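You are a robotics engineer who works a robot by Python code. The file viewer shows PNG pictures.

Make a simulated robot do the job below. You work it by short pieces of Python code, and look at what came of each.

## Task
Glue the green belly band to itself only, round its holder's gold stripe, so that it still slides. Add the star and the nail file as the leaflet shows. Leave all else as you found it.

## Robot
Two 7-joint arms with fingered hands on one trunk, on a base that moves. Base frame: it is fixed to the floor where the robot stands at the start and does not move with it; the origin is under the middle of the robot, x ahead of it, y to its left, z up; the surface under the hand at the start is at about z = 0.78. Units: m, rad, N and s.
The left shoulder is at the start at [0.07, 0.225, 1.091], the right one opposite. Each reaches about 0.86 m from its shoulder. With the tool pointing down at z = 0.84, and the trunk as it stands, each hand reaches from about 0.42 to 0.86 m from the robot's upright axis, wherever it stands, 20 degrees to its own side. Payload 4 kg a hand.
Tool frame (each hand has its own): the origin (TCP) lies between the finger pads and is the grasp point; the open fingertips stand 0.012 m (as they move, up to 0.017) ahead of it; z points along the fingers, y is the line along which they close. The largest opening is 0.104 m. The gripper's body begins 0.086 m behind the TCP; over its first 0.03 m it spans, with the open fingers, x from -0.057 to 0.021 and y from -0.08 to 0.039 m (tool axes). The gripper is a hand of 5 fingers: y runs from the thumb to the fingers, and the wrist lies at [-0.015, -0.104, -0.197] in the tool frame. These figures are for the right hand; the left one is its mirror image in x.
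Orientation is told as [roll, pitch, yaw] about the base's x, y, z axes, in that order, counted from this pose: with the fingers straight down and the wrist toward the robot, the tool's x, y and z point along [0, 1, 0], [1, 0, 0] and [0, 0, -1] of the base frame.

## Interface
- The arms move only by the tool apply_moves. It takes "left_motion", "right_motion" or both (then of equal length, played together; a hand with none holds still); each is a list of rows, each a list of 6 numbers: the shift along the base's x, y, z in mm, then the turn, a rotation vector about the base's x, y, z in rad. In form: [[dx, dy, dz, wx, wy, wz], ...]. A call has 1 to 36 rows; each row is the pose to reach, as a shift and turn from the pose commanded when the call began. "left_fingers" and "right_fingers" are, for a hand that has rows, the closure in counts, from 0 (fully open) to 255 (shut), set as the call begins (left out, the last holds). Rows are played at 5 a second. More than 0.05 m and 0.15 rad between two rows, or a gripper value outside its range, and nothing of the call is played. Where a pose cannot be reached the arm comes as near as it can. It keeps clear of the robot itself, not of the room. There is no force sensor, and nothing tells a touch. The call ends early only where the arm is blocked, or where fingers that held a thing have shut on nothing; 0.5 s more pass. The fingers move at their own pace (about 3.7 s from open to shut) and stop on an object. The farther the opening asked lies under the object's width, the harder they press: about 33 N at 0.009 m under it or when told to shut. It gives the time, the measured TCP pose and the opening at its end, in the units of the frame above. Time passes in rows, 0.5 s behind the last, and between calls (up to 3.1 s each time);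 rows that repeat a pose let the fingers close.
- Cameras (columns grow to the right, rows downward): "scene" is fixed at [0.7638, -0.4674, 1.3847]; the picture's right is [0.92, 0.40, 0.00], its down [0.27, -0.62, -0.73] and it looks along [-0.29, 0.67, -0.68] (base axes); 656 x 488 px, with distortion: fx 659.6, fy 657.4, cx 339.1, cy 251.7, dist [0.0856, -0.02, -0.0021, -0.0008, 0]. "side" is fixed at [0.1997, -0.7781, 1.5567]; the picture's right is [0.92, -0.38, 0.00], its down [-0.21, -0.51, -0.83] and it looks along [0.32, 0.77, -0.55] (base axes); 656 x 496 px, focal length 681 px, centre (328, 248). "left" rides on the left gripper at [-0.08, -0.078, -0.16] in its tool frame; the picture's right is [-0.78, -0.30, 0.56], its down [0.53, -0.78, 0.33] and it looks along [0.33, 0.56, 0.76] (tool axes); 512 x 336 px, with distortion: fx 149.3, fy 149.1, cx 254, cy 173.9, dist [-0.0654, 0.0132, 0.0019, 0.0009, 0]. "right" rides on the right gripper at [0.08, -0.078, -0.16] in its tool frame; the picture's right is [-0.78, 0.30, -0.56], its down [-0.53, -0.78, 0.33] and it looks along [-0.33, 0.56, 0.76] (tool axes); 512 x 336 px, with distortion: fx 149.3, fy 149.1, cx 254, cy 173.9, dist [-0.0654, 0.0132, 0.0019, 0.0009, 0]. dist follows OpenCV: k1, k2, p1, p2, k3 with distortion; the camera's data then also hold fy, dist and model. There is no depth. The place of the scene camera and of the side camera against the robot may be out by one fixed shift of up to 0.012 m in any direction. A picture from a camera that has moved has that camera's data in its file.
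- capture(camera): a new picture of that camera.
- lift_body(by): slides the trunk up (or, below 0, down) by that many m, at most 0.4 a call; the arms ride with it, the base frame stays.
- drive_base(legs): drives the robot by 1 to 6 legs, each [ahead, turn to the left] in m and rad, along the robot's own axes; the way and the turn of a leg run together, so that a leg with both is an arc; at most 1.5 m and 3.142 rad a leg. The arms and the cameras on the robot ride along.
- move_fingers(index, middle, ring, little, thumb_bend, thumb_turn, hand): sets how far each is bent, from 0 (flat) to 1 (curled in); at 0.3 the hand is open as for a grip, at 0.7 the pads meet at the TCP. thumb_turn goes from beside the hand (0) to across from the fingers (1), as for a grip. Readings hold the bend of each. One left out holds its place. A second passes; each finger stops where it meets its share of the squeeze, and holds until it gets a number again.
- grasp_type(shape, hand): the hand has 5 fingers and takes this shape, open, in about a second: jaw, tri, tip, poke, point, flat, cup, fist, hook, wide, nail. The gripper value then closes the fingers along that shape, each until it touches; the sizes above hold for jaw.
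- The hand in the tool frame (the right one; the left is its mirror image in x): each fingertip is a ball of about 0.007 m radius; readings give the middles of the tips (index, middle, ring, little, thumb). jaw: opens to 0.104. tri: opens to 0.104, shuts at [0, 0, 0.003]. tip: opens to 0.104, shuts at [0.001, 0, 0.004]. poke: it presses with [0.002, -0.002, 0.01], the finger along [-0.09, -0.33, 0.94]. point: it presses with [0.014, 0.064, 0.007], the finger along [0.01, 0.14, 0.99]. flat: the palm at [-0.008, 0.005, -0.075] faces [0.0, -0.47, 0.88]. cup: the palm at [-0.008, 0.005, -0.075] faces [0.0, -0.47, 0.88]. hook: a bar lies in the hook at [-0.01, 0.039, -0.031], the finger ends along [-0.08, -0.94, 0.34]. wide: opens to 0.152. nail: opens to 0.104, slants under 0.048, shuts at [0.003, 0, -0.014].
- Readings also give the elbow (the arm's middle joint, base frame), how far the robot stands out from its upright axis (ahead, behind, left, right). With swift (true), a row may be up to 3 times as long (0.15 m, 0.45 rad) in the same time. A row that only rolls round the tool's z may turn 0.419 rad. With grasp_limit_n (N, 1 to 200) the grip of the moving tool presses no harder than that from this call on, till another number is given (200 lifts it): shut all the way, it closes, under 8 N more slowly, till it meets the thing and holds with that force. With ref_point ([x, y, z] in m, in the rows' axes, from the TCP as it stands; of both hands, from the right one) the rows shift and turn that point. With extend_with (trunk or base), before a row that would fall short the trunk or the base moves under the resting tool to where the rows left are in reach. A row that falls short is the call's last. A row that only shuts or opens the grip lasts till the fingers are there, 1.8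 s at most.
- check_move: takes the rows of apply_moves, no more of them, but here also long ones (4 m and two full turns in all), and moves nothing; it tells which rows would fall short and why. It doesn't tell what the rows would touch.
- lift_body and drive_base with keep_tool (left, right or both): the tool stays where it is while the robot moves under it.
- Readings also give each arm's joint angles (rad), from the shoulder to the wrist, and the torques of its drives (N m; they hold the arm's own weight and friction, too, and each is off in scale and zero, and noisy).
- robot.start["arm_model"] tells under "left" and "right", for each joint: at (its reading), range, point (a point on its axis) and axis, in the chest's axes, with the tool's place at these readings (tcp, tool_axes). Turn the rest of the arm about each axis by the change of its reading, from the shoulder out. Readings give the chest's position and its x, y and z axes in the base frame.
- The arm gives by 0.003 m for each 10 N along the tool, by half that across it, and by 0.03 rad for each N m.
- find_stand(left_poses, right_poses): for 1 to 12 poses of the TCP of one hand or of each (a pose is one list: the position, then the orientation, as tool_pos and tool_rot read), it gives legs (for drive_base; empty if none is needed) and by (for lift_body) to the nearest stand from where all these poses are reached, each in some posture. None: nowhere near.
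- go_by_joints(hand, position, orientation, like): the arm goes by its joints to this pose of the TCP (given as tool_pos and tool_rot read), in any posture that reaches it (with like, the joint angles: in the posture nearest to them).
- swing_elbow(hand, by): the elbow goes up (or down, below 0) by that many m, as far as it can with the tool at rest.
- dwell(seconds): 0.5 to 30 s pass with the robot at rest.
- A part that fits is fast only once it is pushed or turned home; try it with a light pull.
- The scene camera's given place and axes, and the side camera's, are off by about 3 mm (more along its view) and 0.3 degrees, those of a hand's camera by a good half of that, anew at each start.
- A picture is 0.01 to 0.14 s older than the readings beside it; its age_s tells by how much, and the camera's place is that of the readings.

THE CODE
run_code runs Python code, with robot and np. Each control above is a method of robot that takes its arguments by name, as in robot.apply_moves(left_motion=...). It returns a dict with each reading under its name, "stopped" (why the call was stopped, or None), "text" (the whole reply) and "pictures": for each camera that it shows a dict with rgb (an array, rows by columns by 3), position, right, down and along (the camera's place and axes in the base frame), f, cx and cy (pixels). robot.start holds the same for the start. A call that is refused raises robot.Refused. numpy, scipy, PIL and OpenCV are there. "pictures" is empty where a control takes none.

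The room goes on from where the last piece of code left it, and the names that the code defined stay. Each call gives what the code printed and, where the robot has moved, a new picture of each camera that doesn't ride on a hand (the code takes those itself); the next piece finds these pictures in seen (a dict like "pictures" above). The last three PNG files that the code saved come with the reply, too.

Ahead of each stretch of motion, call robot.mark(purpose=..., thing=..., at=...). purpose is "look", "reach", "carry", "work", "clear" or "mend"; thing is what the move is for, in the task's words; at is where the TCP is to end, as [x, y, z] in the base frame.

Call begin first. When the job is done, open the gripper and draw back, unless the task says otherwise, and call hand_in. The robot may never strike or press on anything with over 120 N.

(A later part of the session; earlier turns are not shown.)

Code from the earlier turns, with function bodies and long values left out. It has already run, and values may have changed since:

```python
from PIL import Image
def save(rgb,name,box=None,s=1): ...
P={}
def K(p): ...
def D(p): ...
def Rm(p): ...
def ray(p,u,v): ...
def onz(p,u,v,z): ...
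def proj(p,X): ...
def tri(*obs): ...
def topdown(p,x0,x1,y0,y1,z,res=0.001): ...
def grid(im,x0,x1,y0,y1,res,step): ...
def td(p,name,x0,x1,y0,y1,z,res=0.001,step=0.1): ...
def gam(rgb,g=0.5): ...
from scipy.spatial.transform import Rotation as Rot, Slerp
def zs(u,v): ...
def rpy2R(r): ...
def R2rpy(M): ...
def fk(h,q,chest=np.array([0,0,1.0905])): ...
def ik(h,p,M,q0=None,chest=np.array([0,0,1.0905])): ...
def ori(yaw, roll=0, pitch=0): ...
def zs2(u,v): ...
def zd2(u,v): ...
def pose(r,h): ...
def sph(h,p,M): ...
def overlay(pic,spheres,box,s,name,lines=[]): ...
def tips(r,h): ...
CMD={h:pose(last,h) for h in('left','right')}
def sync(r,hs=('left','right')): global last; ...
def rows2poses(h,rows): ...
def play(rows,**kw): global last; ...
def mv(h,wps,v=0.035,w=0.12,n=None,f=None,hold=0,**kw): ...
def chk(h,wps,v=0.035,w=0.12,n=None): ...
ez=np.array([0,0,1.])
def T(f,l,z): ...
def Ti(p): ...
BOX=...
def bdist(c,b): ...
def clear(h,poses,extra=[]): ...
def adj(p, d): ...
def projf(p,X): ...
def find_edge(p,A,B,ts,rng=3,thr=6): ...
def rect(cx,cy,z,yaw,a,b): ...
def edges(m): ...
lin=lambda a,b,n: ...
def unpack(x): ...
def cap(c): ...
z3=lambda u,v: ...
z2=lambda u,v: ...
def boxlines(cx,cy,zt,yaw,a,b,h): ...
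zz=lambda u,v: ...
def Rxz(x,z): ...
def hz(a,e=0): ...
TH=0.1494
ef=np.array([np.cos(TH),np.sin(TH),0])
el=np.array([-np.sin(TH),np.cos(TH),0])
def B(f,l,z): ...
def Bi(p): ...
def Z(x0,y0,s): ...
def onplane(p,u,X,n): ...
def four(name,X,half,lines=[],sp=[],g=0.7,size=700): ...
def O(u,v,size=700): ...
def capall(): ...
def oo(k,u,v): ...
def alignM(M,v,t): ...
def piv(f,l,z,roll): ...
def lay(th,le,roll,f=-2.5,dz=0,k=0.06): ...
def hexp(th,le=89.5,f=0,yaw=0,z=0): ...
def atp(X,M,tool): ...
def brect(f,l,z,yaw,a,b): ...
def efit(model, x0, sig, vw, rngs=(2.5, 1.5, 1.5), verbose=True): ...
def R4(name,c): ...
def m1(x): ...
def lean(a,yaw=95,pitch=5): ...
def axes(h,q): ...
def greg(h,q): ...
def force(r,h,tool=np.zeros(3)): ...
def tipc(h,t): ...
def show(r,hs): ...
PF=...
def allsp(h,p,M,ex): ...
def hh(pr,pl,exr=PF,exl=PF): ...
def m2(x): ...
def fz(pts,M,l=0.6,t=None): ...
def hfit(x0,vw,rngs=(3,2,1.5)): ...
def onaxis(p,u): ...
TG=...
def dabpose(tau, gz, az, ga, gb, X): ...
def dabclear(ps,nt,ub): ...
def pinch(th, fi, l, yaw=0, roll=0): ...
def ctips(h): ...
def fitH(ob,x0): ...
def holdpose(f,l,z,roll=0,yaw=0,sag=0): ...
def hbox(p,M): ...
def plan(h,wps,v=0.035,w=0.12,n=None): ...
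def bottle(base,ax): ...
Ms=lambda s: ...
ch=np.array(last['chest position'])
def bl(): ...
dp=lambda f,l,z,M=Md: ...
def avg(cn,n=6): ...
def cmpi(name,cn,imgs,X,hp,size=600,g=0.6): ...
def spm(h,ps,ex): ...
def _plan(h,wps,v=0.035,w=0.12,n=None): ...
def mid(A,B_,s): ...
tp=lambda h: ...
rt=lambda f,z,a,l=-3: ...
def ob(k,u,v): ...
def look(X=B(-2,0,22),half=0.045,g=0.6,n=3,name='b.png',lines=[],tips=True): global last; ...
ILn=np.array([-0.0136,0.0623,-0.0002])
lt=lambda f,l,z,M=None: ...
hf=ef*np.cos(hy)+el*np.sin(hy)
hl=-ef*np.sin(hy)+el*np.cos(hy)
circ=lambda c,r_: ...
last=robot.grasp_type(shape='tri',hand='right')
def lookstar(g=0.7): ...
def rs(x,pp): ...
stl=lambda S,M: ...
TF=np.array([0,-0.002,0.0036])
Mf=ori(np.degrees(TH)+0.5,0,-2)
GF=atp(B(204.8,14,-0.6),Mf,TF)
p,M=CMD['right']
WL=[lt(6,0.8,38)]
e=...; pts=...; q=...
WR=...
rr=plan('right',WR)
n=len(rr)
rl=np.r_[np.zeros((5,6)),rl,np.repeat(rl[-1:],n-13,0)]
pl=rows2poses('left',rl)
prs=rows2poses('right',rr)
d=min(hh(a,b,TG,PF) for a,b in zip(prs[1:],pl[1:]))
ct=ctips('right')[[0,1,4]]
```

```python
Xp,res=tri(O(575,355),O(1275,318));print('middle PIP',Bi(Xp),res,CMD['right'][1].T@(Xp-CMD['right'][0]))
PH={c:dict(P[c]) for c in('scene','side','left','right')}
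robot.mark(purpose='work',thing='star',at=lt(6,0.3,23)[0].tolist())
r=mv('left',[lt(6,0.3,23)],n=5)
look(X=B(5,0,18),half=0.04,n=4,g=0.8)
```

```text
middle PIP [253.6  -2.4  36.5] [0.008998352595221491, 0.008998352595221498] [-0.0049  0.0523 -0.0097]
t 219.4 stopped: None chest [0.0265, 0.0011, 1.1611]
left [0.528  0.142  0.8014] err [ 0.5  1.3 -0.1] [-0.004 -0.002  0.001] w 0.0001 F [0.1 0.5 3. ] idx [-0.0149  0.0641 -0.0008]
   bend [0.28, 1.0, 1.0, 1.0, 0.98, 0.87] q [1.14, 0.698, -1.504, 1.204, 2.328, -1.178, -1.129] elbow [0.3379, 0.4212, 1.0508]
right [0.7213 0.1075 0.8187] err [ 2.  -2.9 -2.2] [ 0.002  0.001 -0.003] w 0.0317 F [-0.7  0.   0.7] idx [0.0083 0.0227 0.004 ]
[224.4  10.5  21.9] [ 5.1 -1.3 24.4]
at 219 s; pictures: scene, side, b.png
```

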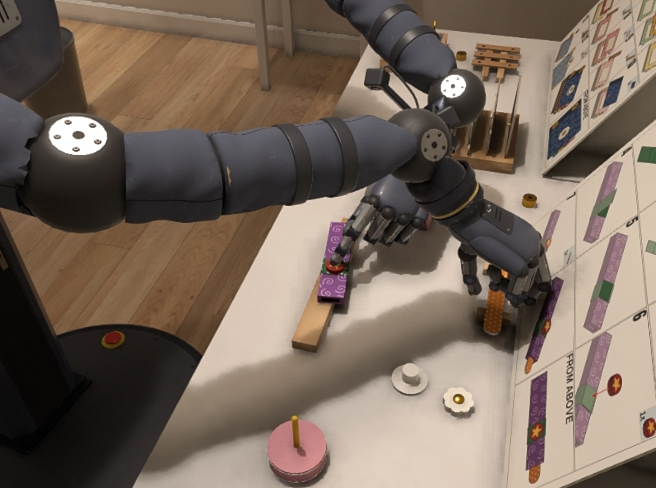

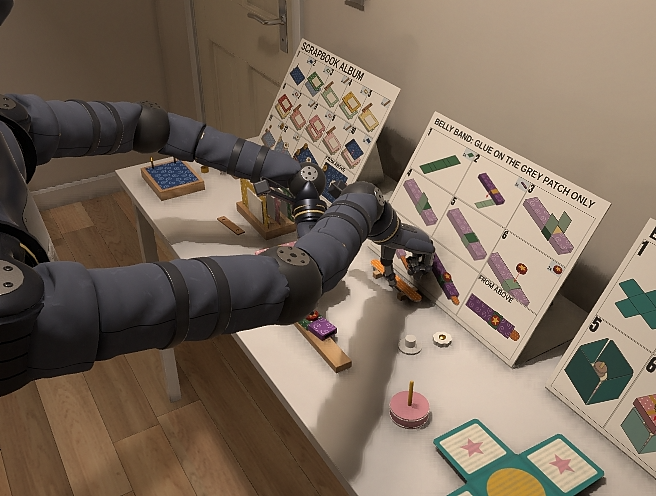

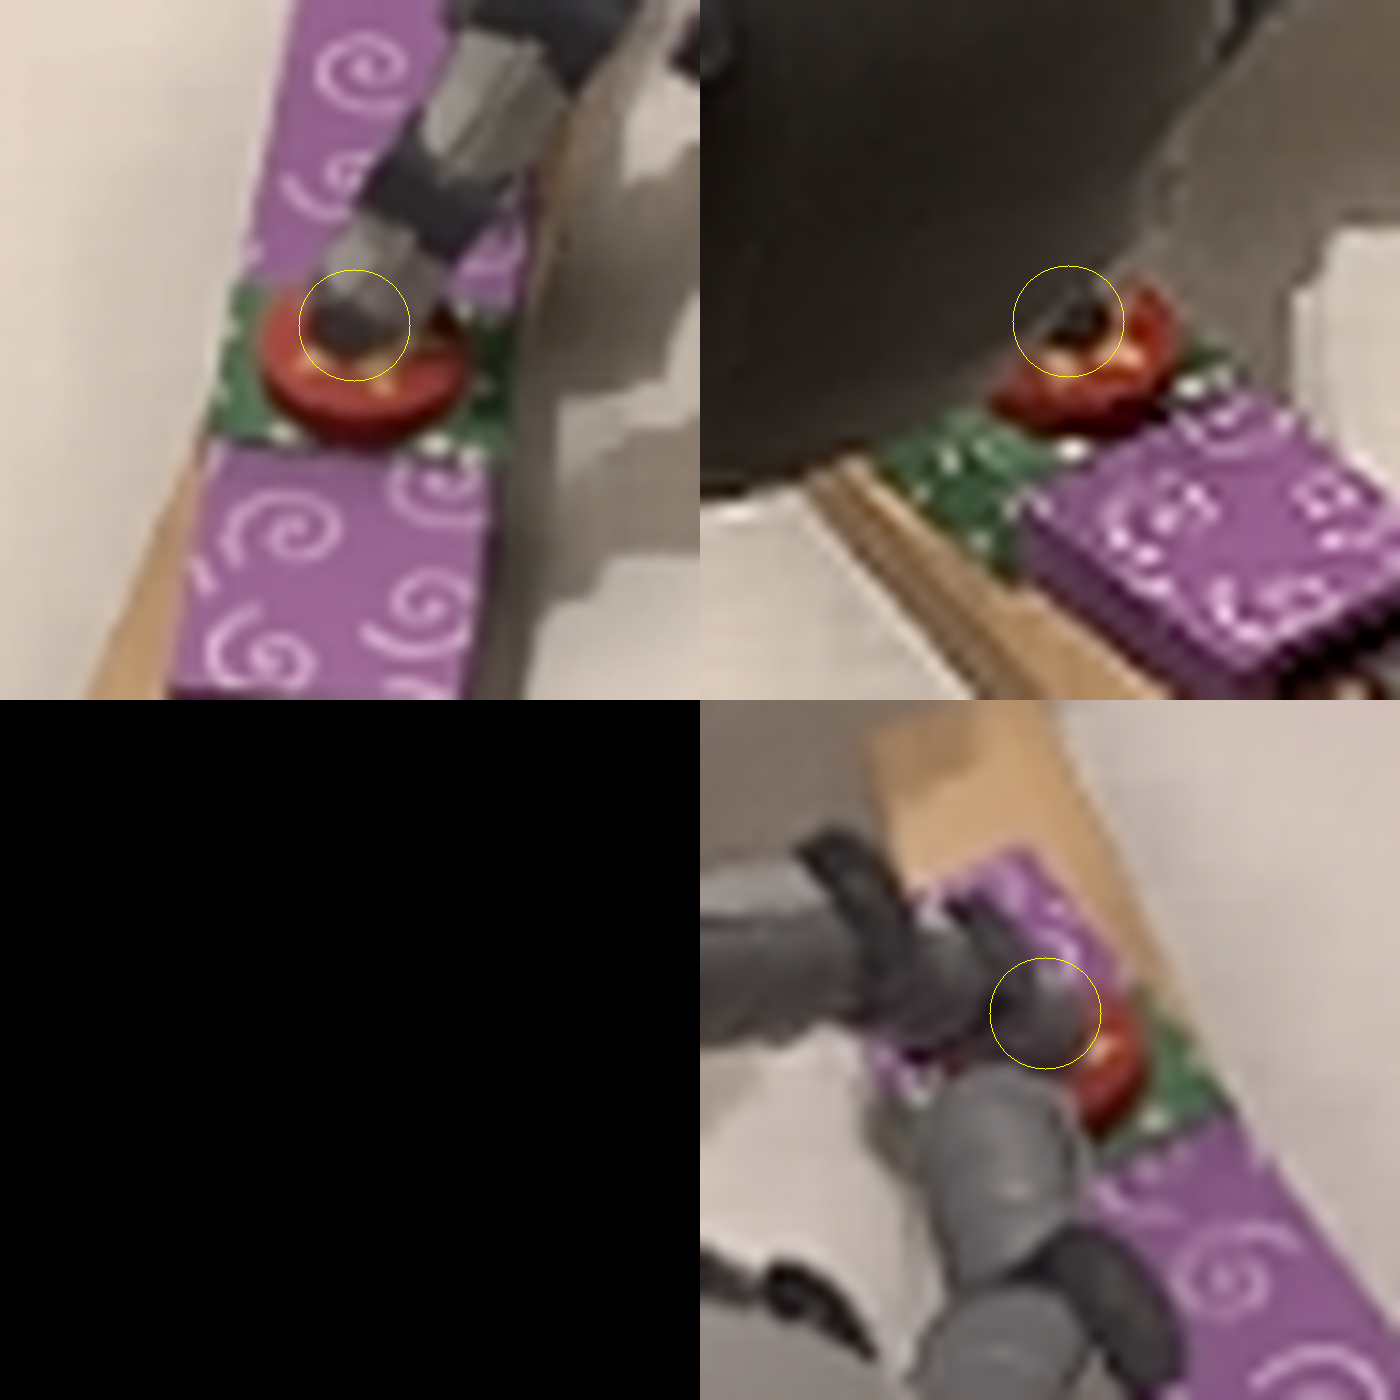

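```python
r=mv('left',[lt(6,0.3,19.3)],n=3,hold=10)
look(X=B(5,0,18),half=0.04,n=4,g=0.8)
```

```text
t 222.2 stopped: None chest [0.0245, -0.0002, 1.1604]
left [0.5272 0.1399 0.8023] err [-0.6 -0.6  4.5] [-0.021 -0.001  0.003] w 0.0001 F [0.1 0.7 8.7] idx [-0.0133  0.0625 -0.0002]
   bend [0.28, 1.0, 1.0, 1.0, 0.98, 0.87] q [1.129, 0.696, -1.496, 1.196, 2.339, -1.183, -1.145] elbow [0.3395, 0.4224, 1.0475]
right [0.7192 0.1072 0.8198] err [-0.2 -2.9 -1.1] [ 0.002  0.001 -0.003] w 0.0317 F [-0.3  0.   0.3] idx [0.0083 0.0227 0.004 ]
[224.4  10.5  21.9] [ 6.3  0.1 19.2]
at 222 s; pictures: scene, side, b.png
```

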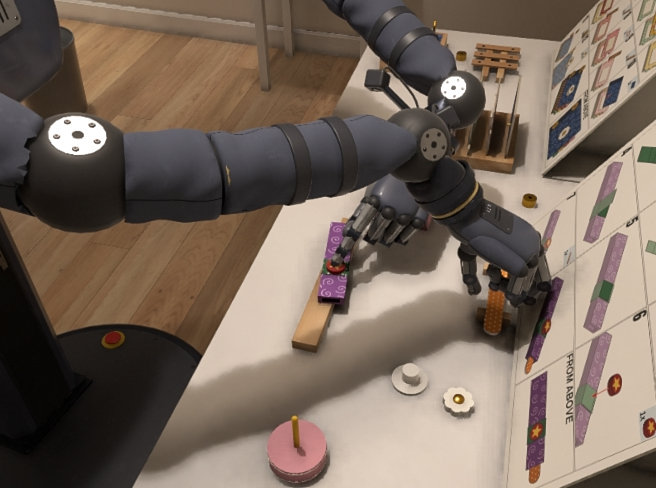

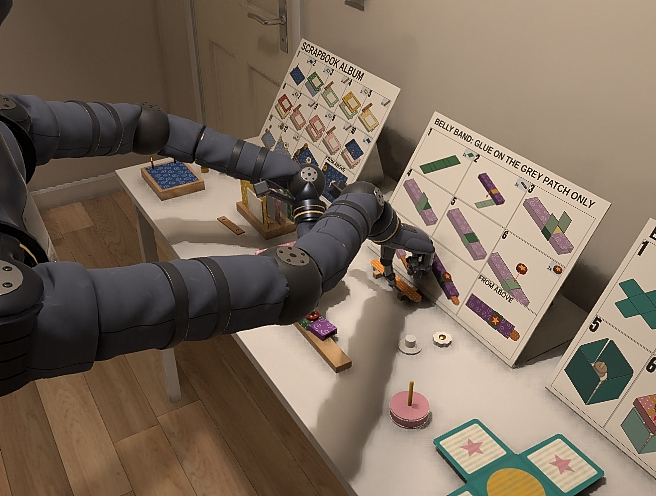

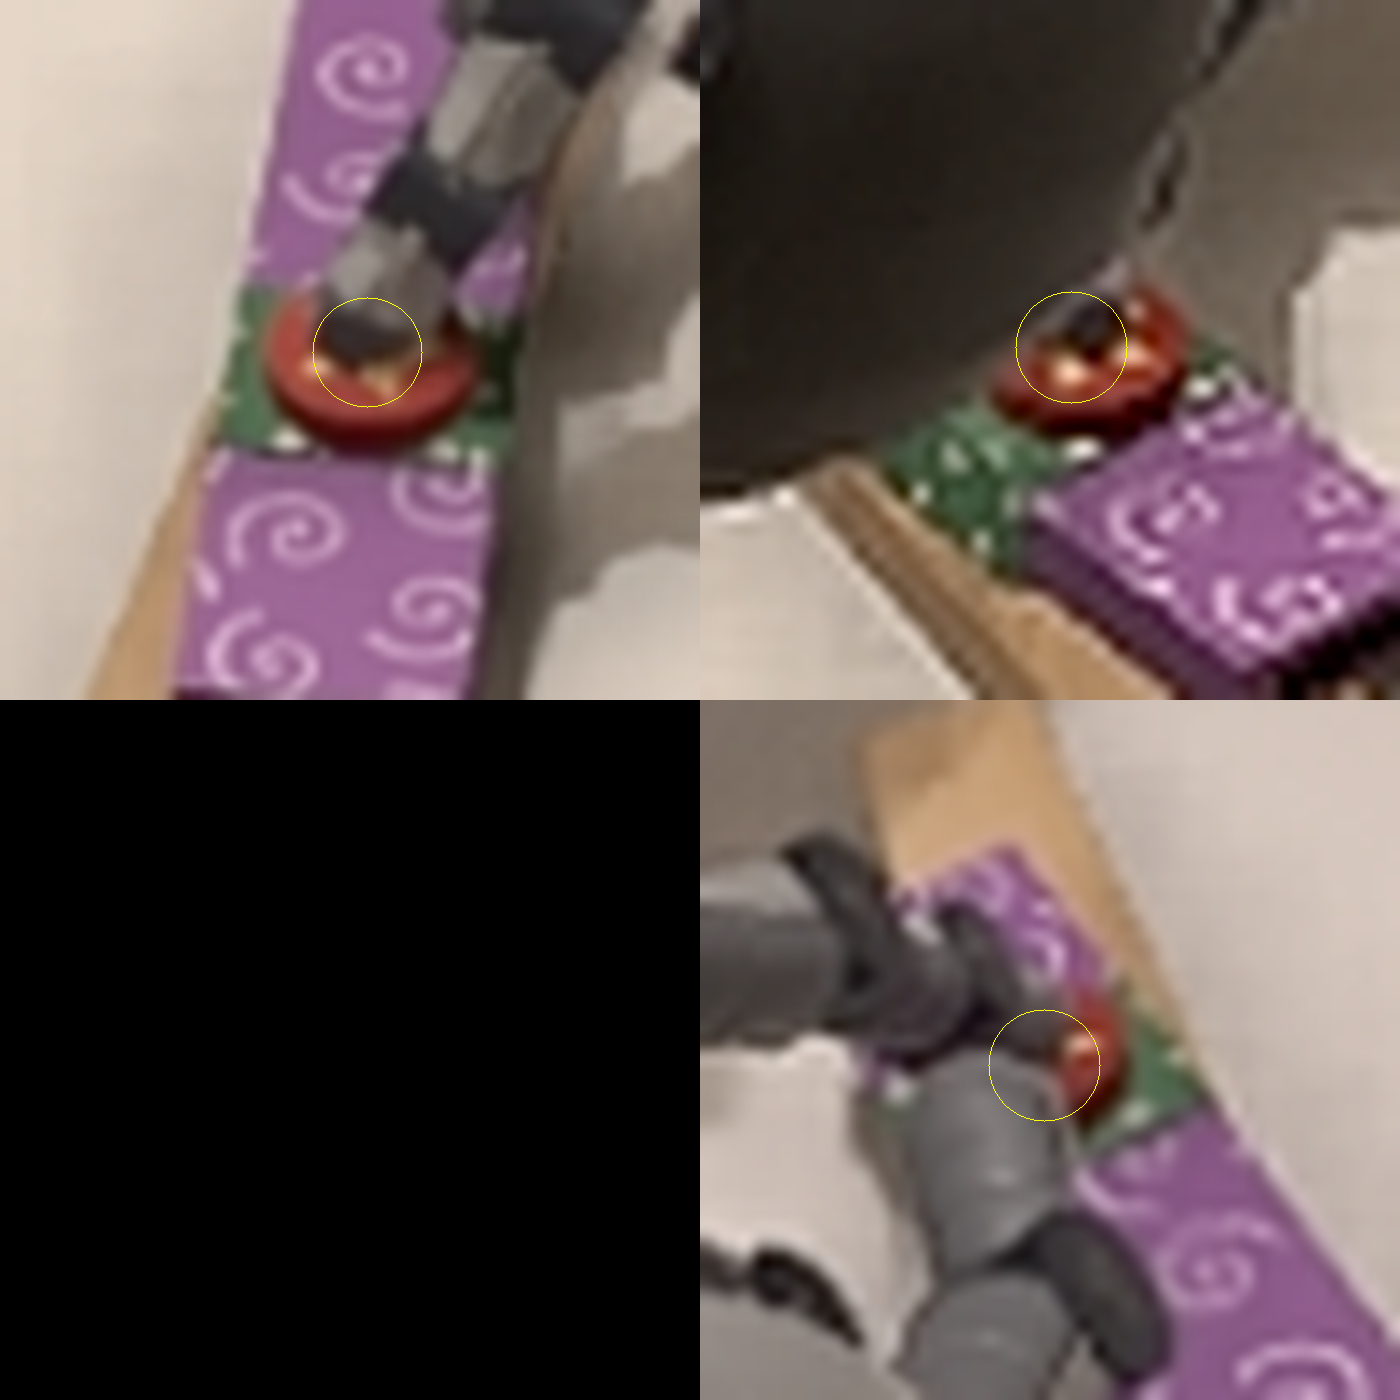

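```python
before={c:P[c]['rgb'].copy() for c in('scene','side')}
S0=B(6.3,0.5,0)
ls=lambda s,z,y=0:lt(*(Bi(S0+hl*s/1000+hf*y/1000)[:2]),z)
W=[ls(0,31),ls(17,31),ls(23,24.5),ls(20,23.3),ls(15.7,23.3)]
robot.mark(purpose='work',thing='star',at=W[-1][0].tolist())
r=mv('left',W,n=12)
look(X=B(5,0,18),half=0.04,n=4,g=0.8)
cmpi('a.png','scene',[before['scene'],P['scene']['rgb']],B(5,0,18),50,size=700,g=0.8)
```

```text
t 225.0 stopped: None chest [0.0249, -0.0, 1.1604]
left [0.5229 0.1567 0.8018] err [-0.1  0.9  0. ] [-0.01  -0.002  0.   ] w 0.0001 F [-0.4  1.5  4.3] idx [-0.0148  0.0629  0.0006]
   bend [0.28, 1.0, 1.0, 1.0, 0.98, 0.87] q [1.121, 0.73, -1.478, 1.21, 2.321, -1.204, -1.147] elbow [0.3328, 0.4277, 1.0491]
right [0.7194 0.1075 0.8195] err [ 0.1 -2.7 -1.4] [ 0.002  0.001 -0.003] w 0.0317 F [-0.1  0.   0.2] idx [0.0083 0.0227 0.004 ]
[224.4  10.5  21.9] [ 2.4 15.3 23.2]
at 225 s; pictures: scene, side, b.png, a.png
```

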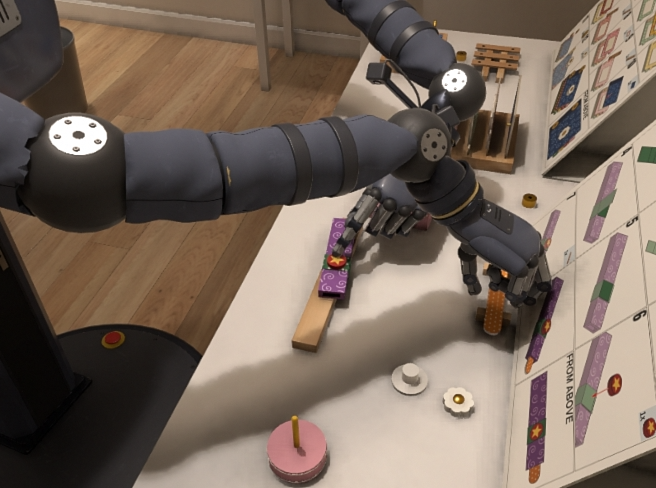

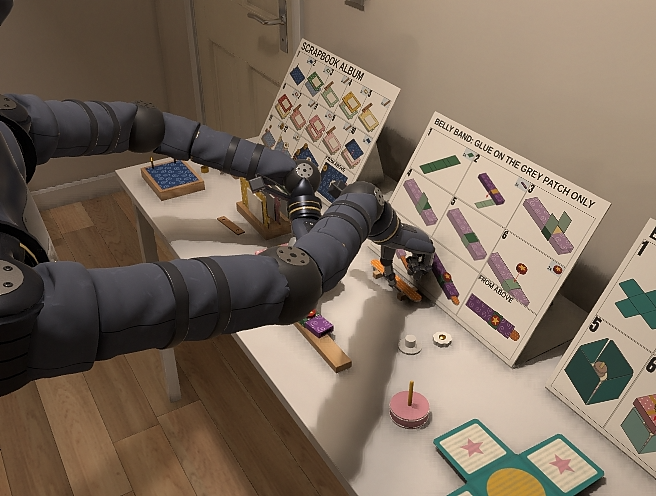

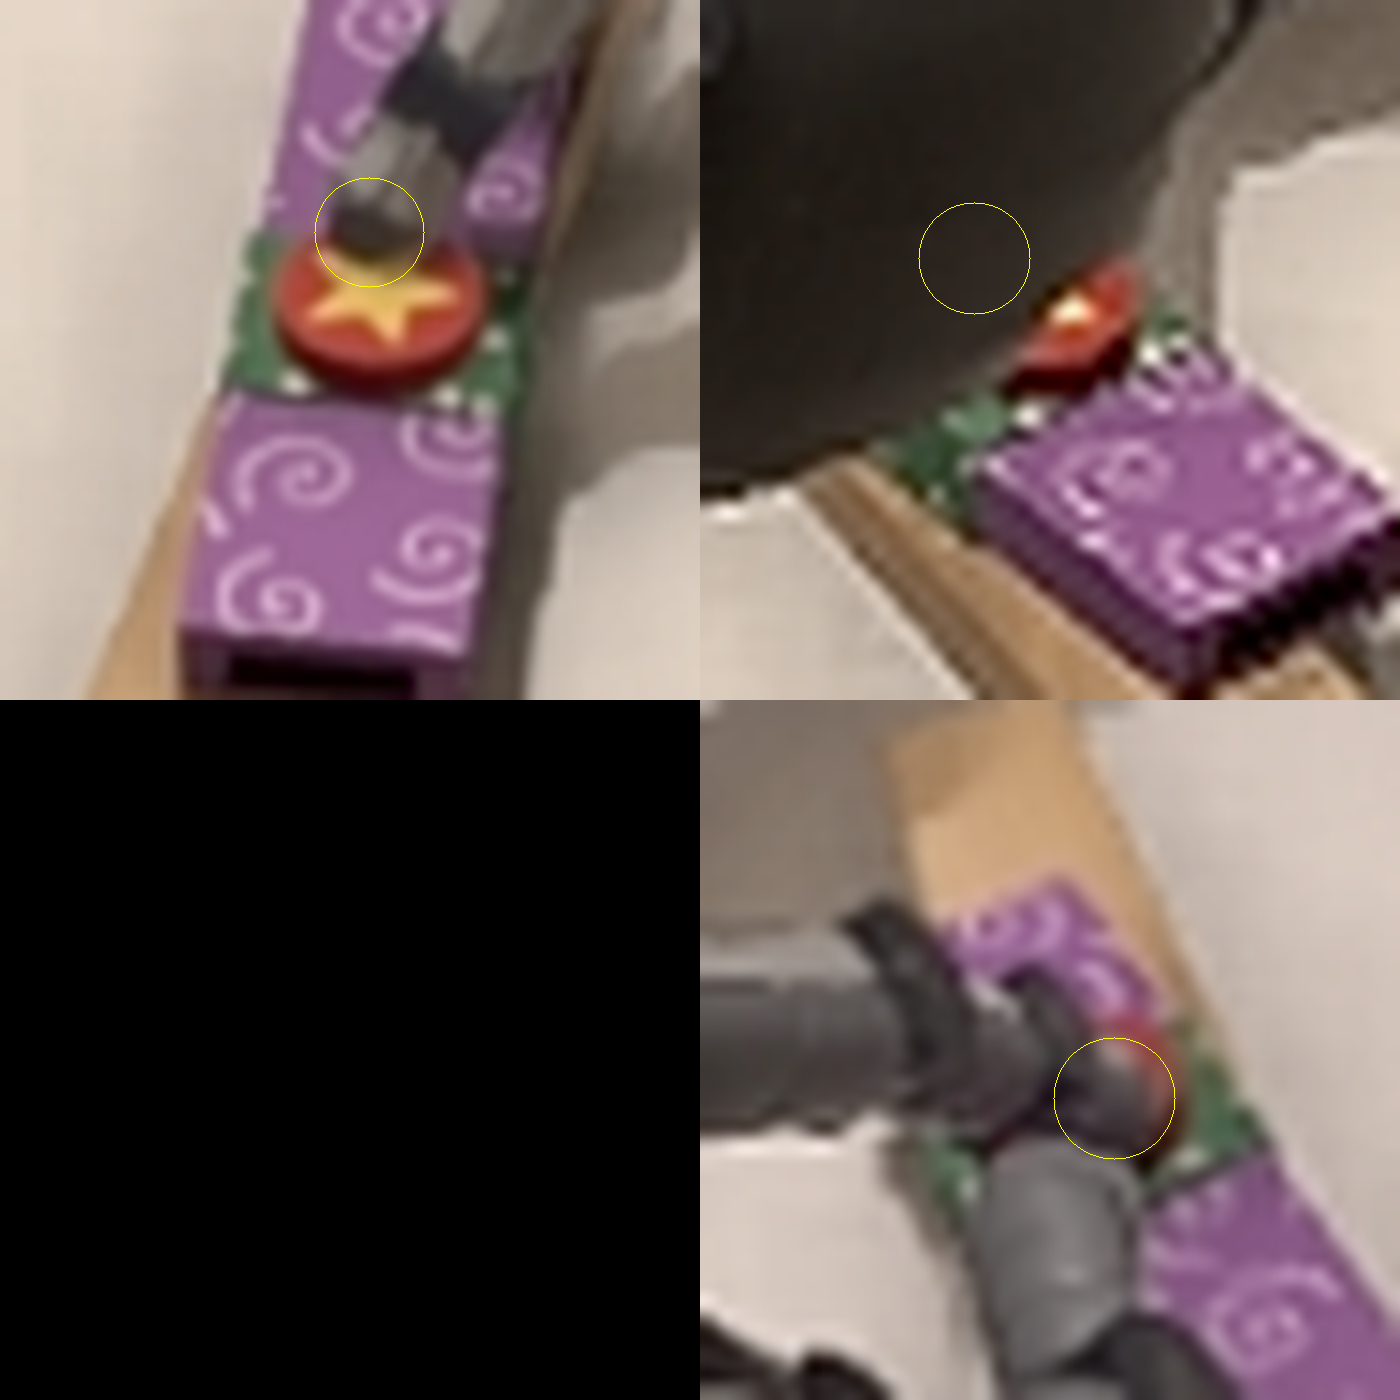

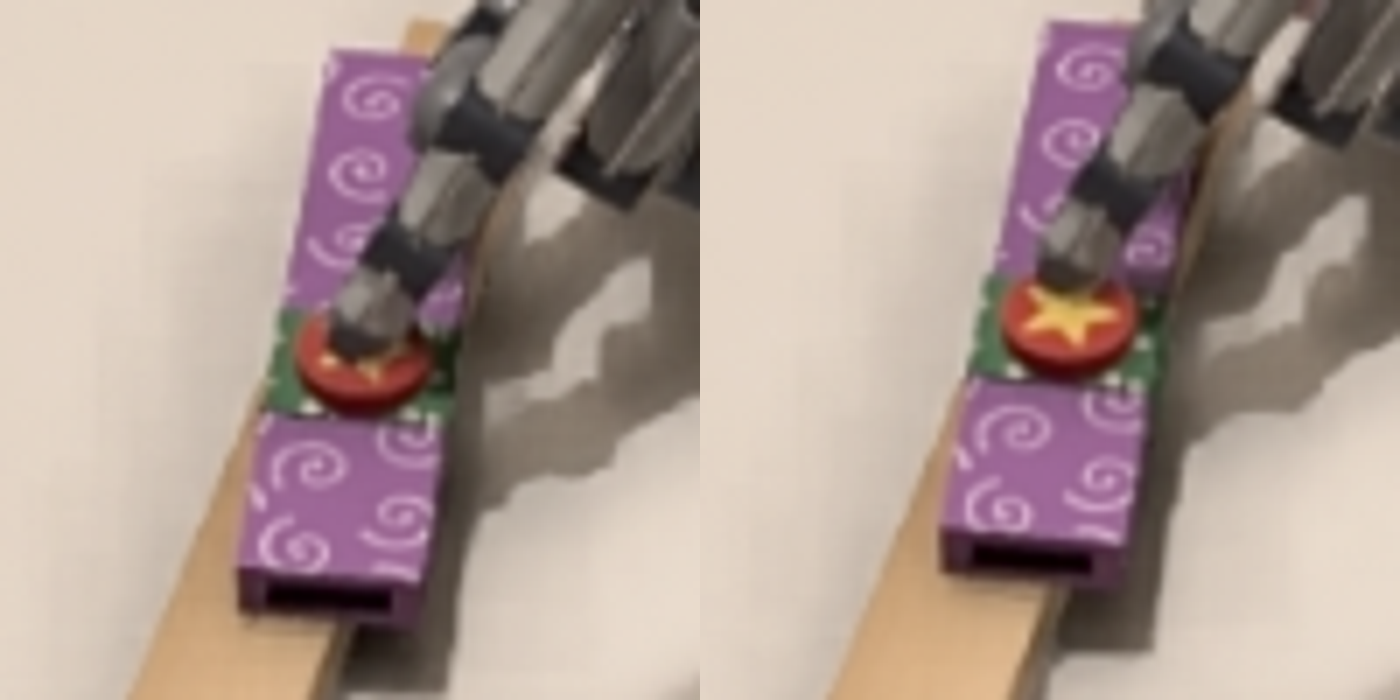

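```python
before={c:P[c]['rgb'].copy() for c in('scene','side')}
S0=onz(*O(380,297),B(0,0,20.3)[2]);print(Bi(S0))
def rows_to(h,poses):
    p0,M0=CMD[h];return np.array([np.r_[(p-p0)*1000,Rot.from_matrix(M@M0.T).as_rotvec()] for p,M in poses])
cur=CMD['left'][0]+CMD['left'][1]@ILn;s0=(cur-S0)@hl*1000;y0=(cur-S0)@hf*1000;print(s0,y0)
W=[ls(s0,26.5,y0),ls(s0,30.5,y0),ls(s0,34,y0),ls(s0+2,35,y0),ls(s0+8,34.5,y0/2),ls(21,32),ls(23.5,28),ls(23.5,25),ls(22,23.5),ls(20,23.3),ls(18,23.3),ls(16,23.3),ls(15,23.3)]
r=play({'left':rows_to('left',W)})
look(X=B(5,5,18),half=0.04,n=4,g=0.8)
cmpi('a.png','scene',[before['scene'],P['scene']['rgb']],B(5,0,18),50,size=700,g=0.8)
```

```text
[ 5.7  8.1 20.3]
8.126022859138445 -0.5673972575439578
t 228.2 stopped: None chest [0.0271, 0.0011, 1.1595]
left [0.5217 0.1616 0.7996] err [ 0.  -1.  -2.2] [ 0.003 -0.002  0.002] w 0.0001 F [-0.2  0.5  0. ] idx [-0.0129  0.0631 -0.0004]
   bend [0.29, 1.0, 1.0, 1.0, 0.98, 0.87] q [1.134, 0.744, -1.504, 1.222, 2.332, -1.197, -1.15] elbow [0.3281, 0.4371, 1.052]
right [0.7193 0.1078 0.8196] err [ 0.  -2.3 -1.3] [ 0.002  0.003 -0.003] w 0.0317 F [-0.2  0.   0.4] idx [0.0083 0.0227 0.004 ]
[224.4  10.5  21.9] [ 3.9 22.1 23.3]
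at 228 s; pictures: scene, side, b.png, a.png
```

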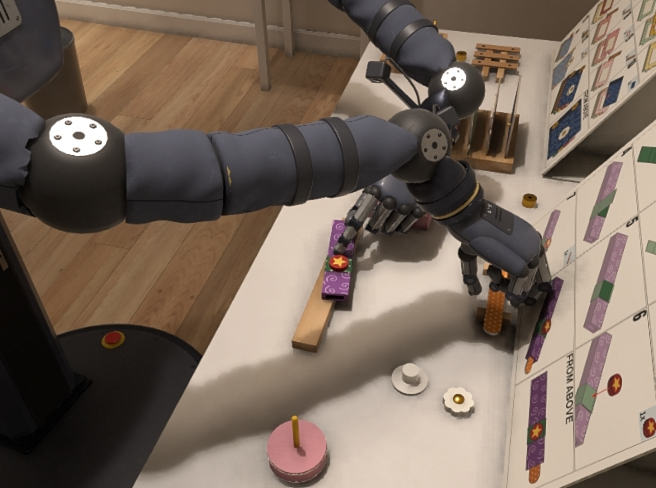

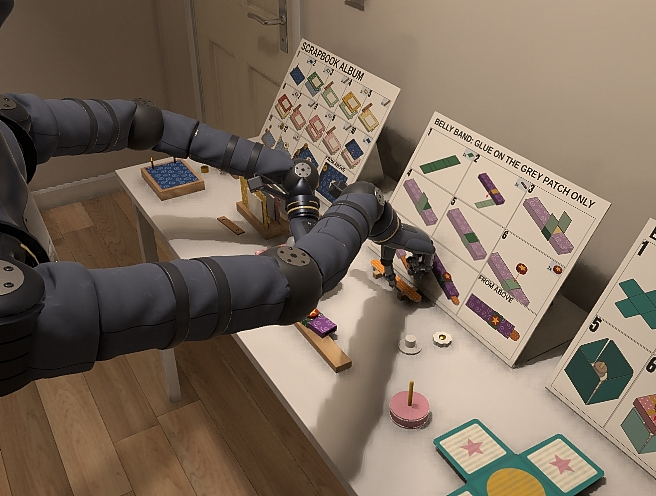

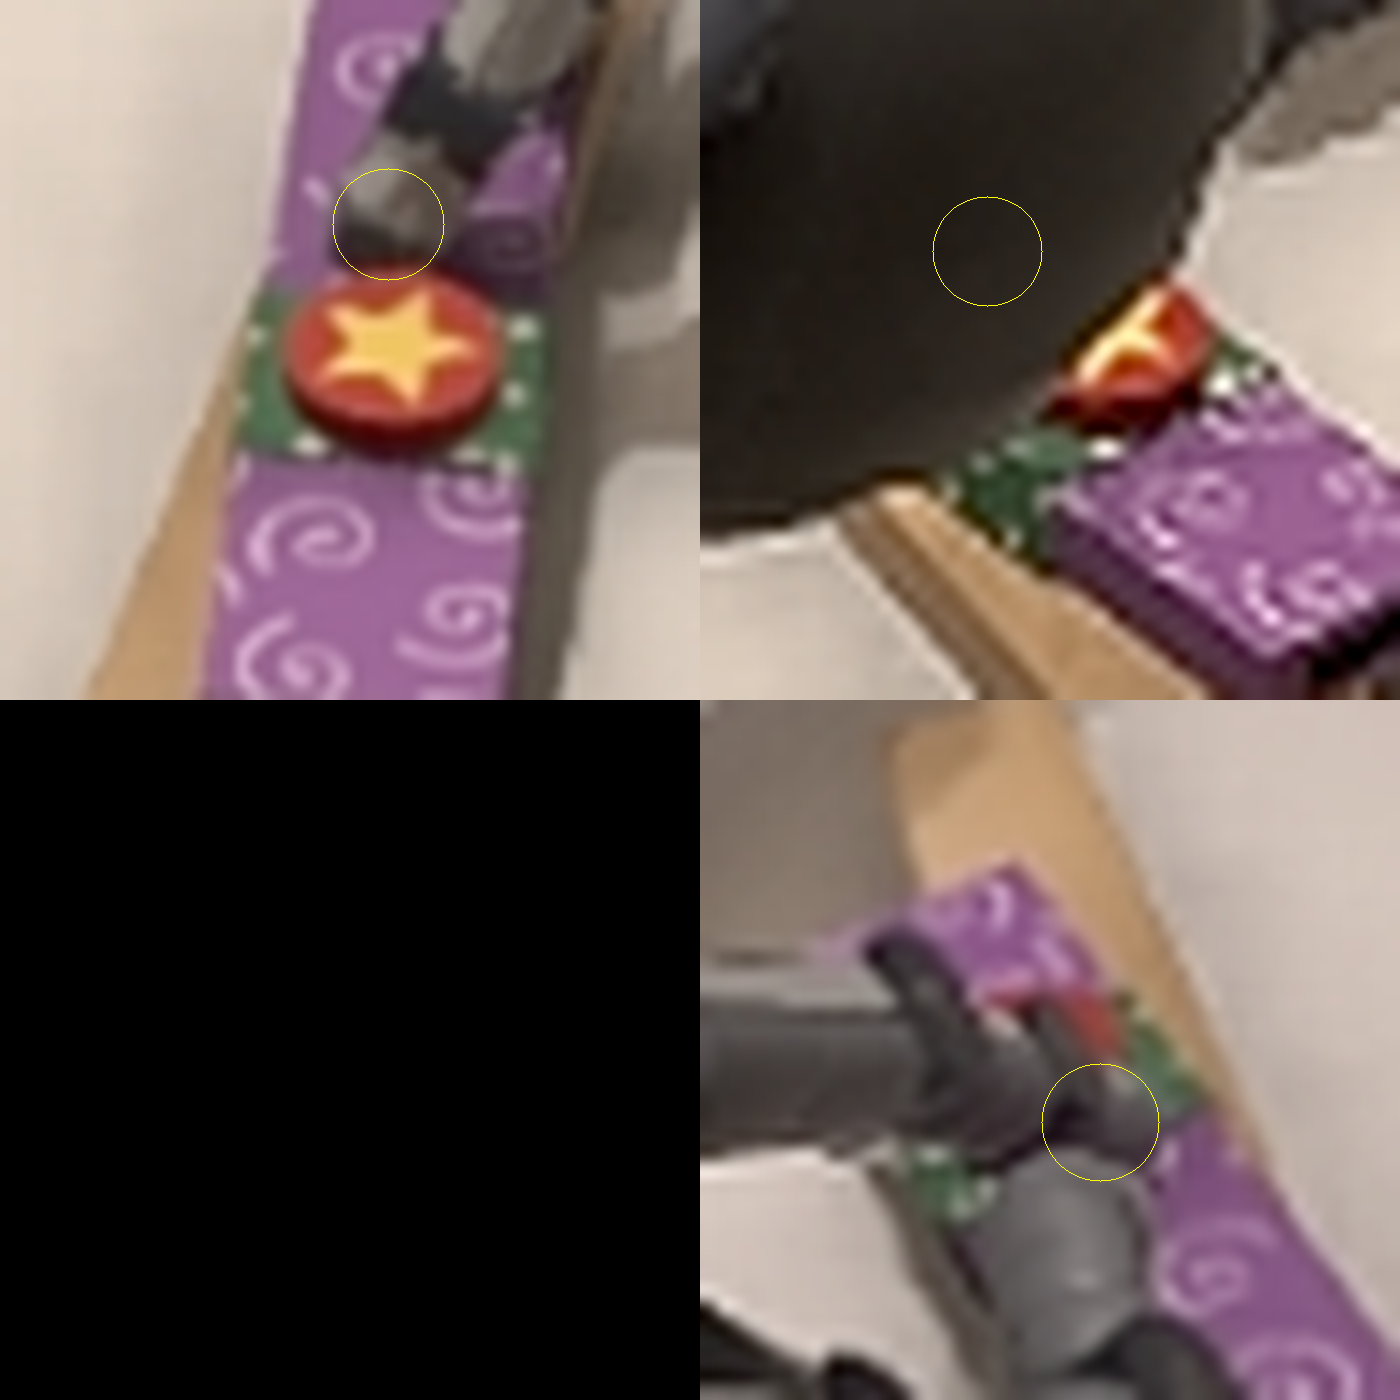

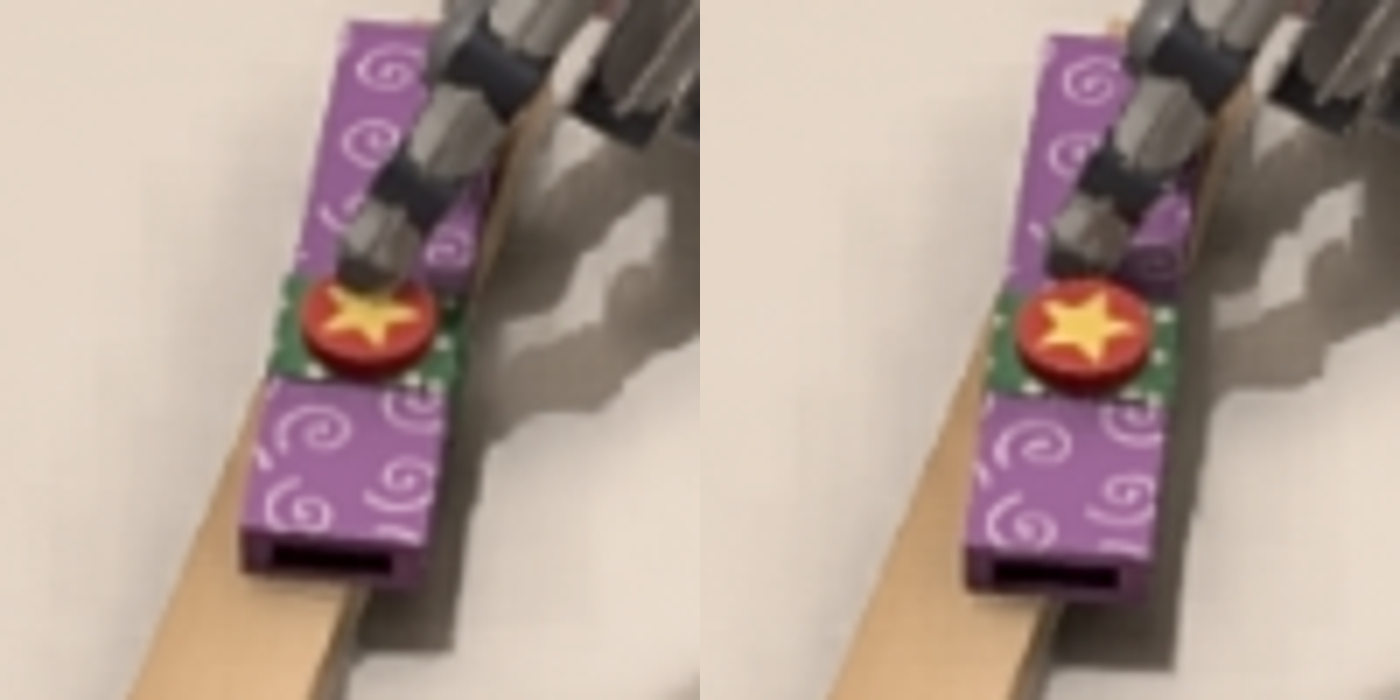

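```python
S0=onz(*O(392,345),B(0,0,20.3)[2]);print(Bi(S0))
four('a.png',B(210,15,20),0.08,g=0.7)
def onl(o,l):
    a,d=ray(*o);t=((B(0,l,0)-a)@el)/(d@el);return a+d*t
for uv in[(572,357),(503,433),(612,355),(532,433),(418,440)]:
    for l in(-13,-16):
        X=onl(O(*uv),l);print(uv,Bi(X),(CMD['right'][1].T@(X-CMD['right'][0])*1000).round(1))
im=Image.fromarray(np.concatenate([P['scene']['rgb'],P['side']['rgb'][:488]],1));im.save('c.png')
four('a.png',B(240,0,40),0.045,g=0.55)
four('b.png',B(5,20,10),0.085,g=0.7)
```

```text
[ 8.7  6.2 20.3]
(572, 357) [250.4 -13.   58.3] [-15.4  49.7 -31.5]
(572, 357) [249.9 -16.   61.1] [-18.4  49.3 -34.3]
(503, 433) [241.4 -13.   32.3] [-15.4  39.8  -5.8]
(503, 433) [241.  -16.   35.3] [-18.4  39.5  -8.8]
(612, 355) [257.9 -13.   60.9] [-15.5  57.3 -33.8]
(612, 355) [257.4 -16.   63.7] [-18.5  56.9 -36.7]
(532, 433) [247.1 -13.   33.9] [-15.4  45.6  -7.3]
(532, 433) [246.6 -16.   36.9] [-18.4  45.2 -10.3]
(418, 440) [224.8 -13.   25.3] [-15.2  23.    0.5]
(418, 440) [224.5 -16.   28.4] [-18.2  22.7  -2.5]
at 228 s; pictures: c.png, a.png, b.png
```

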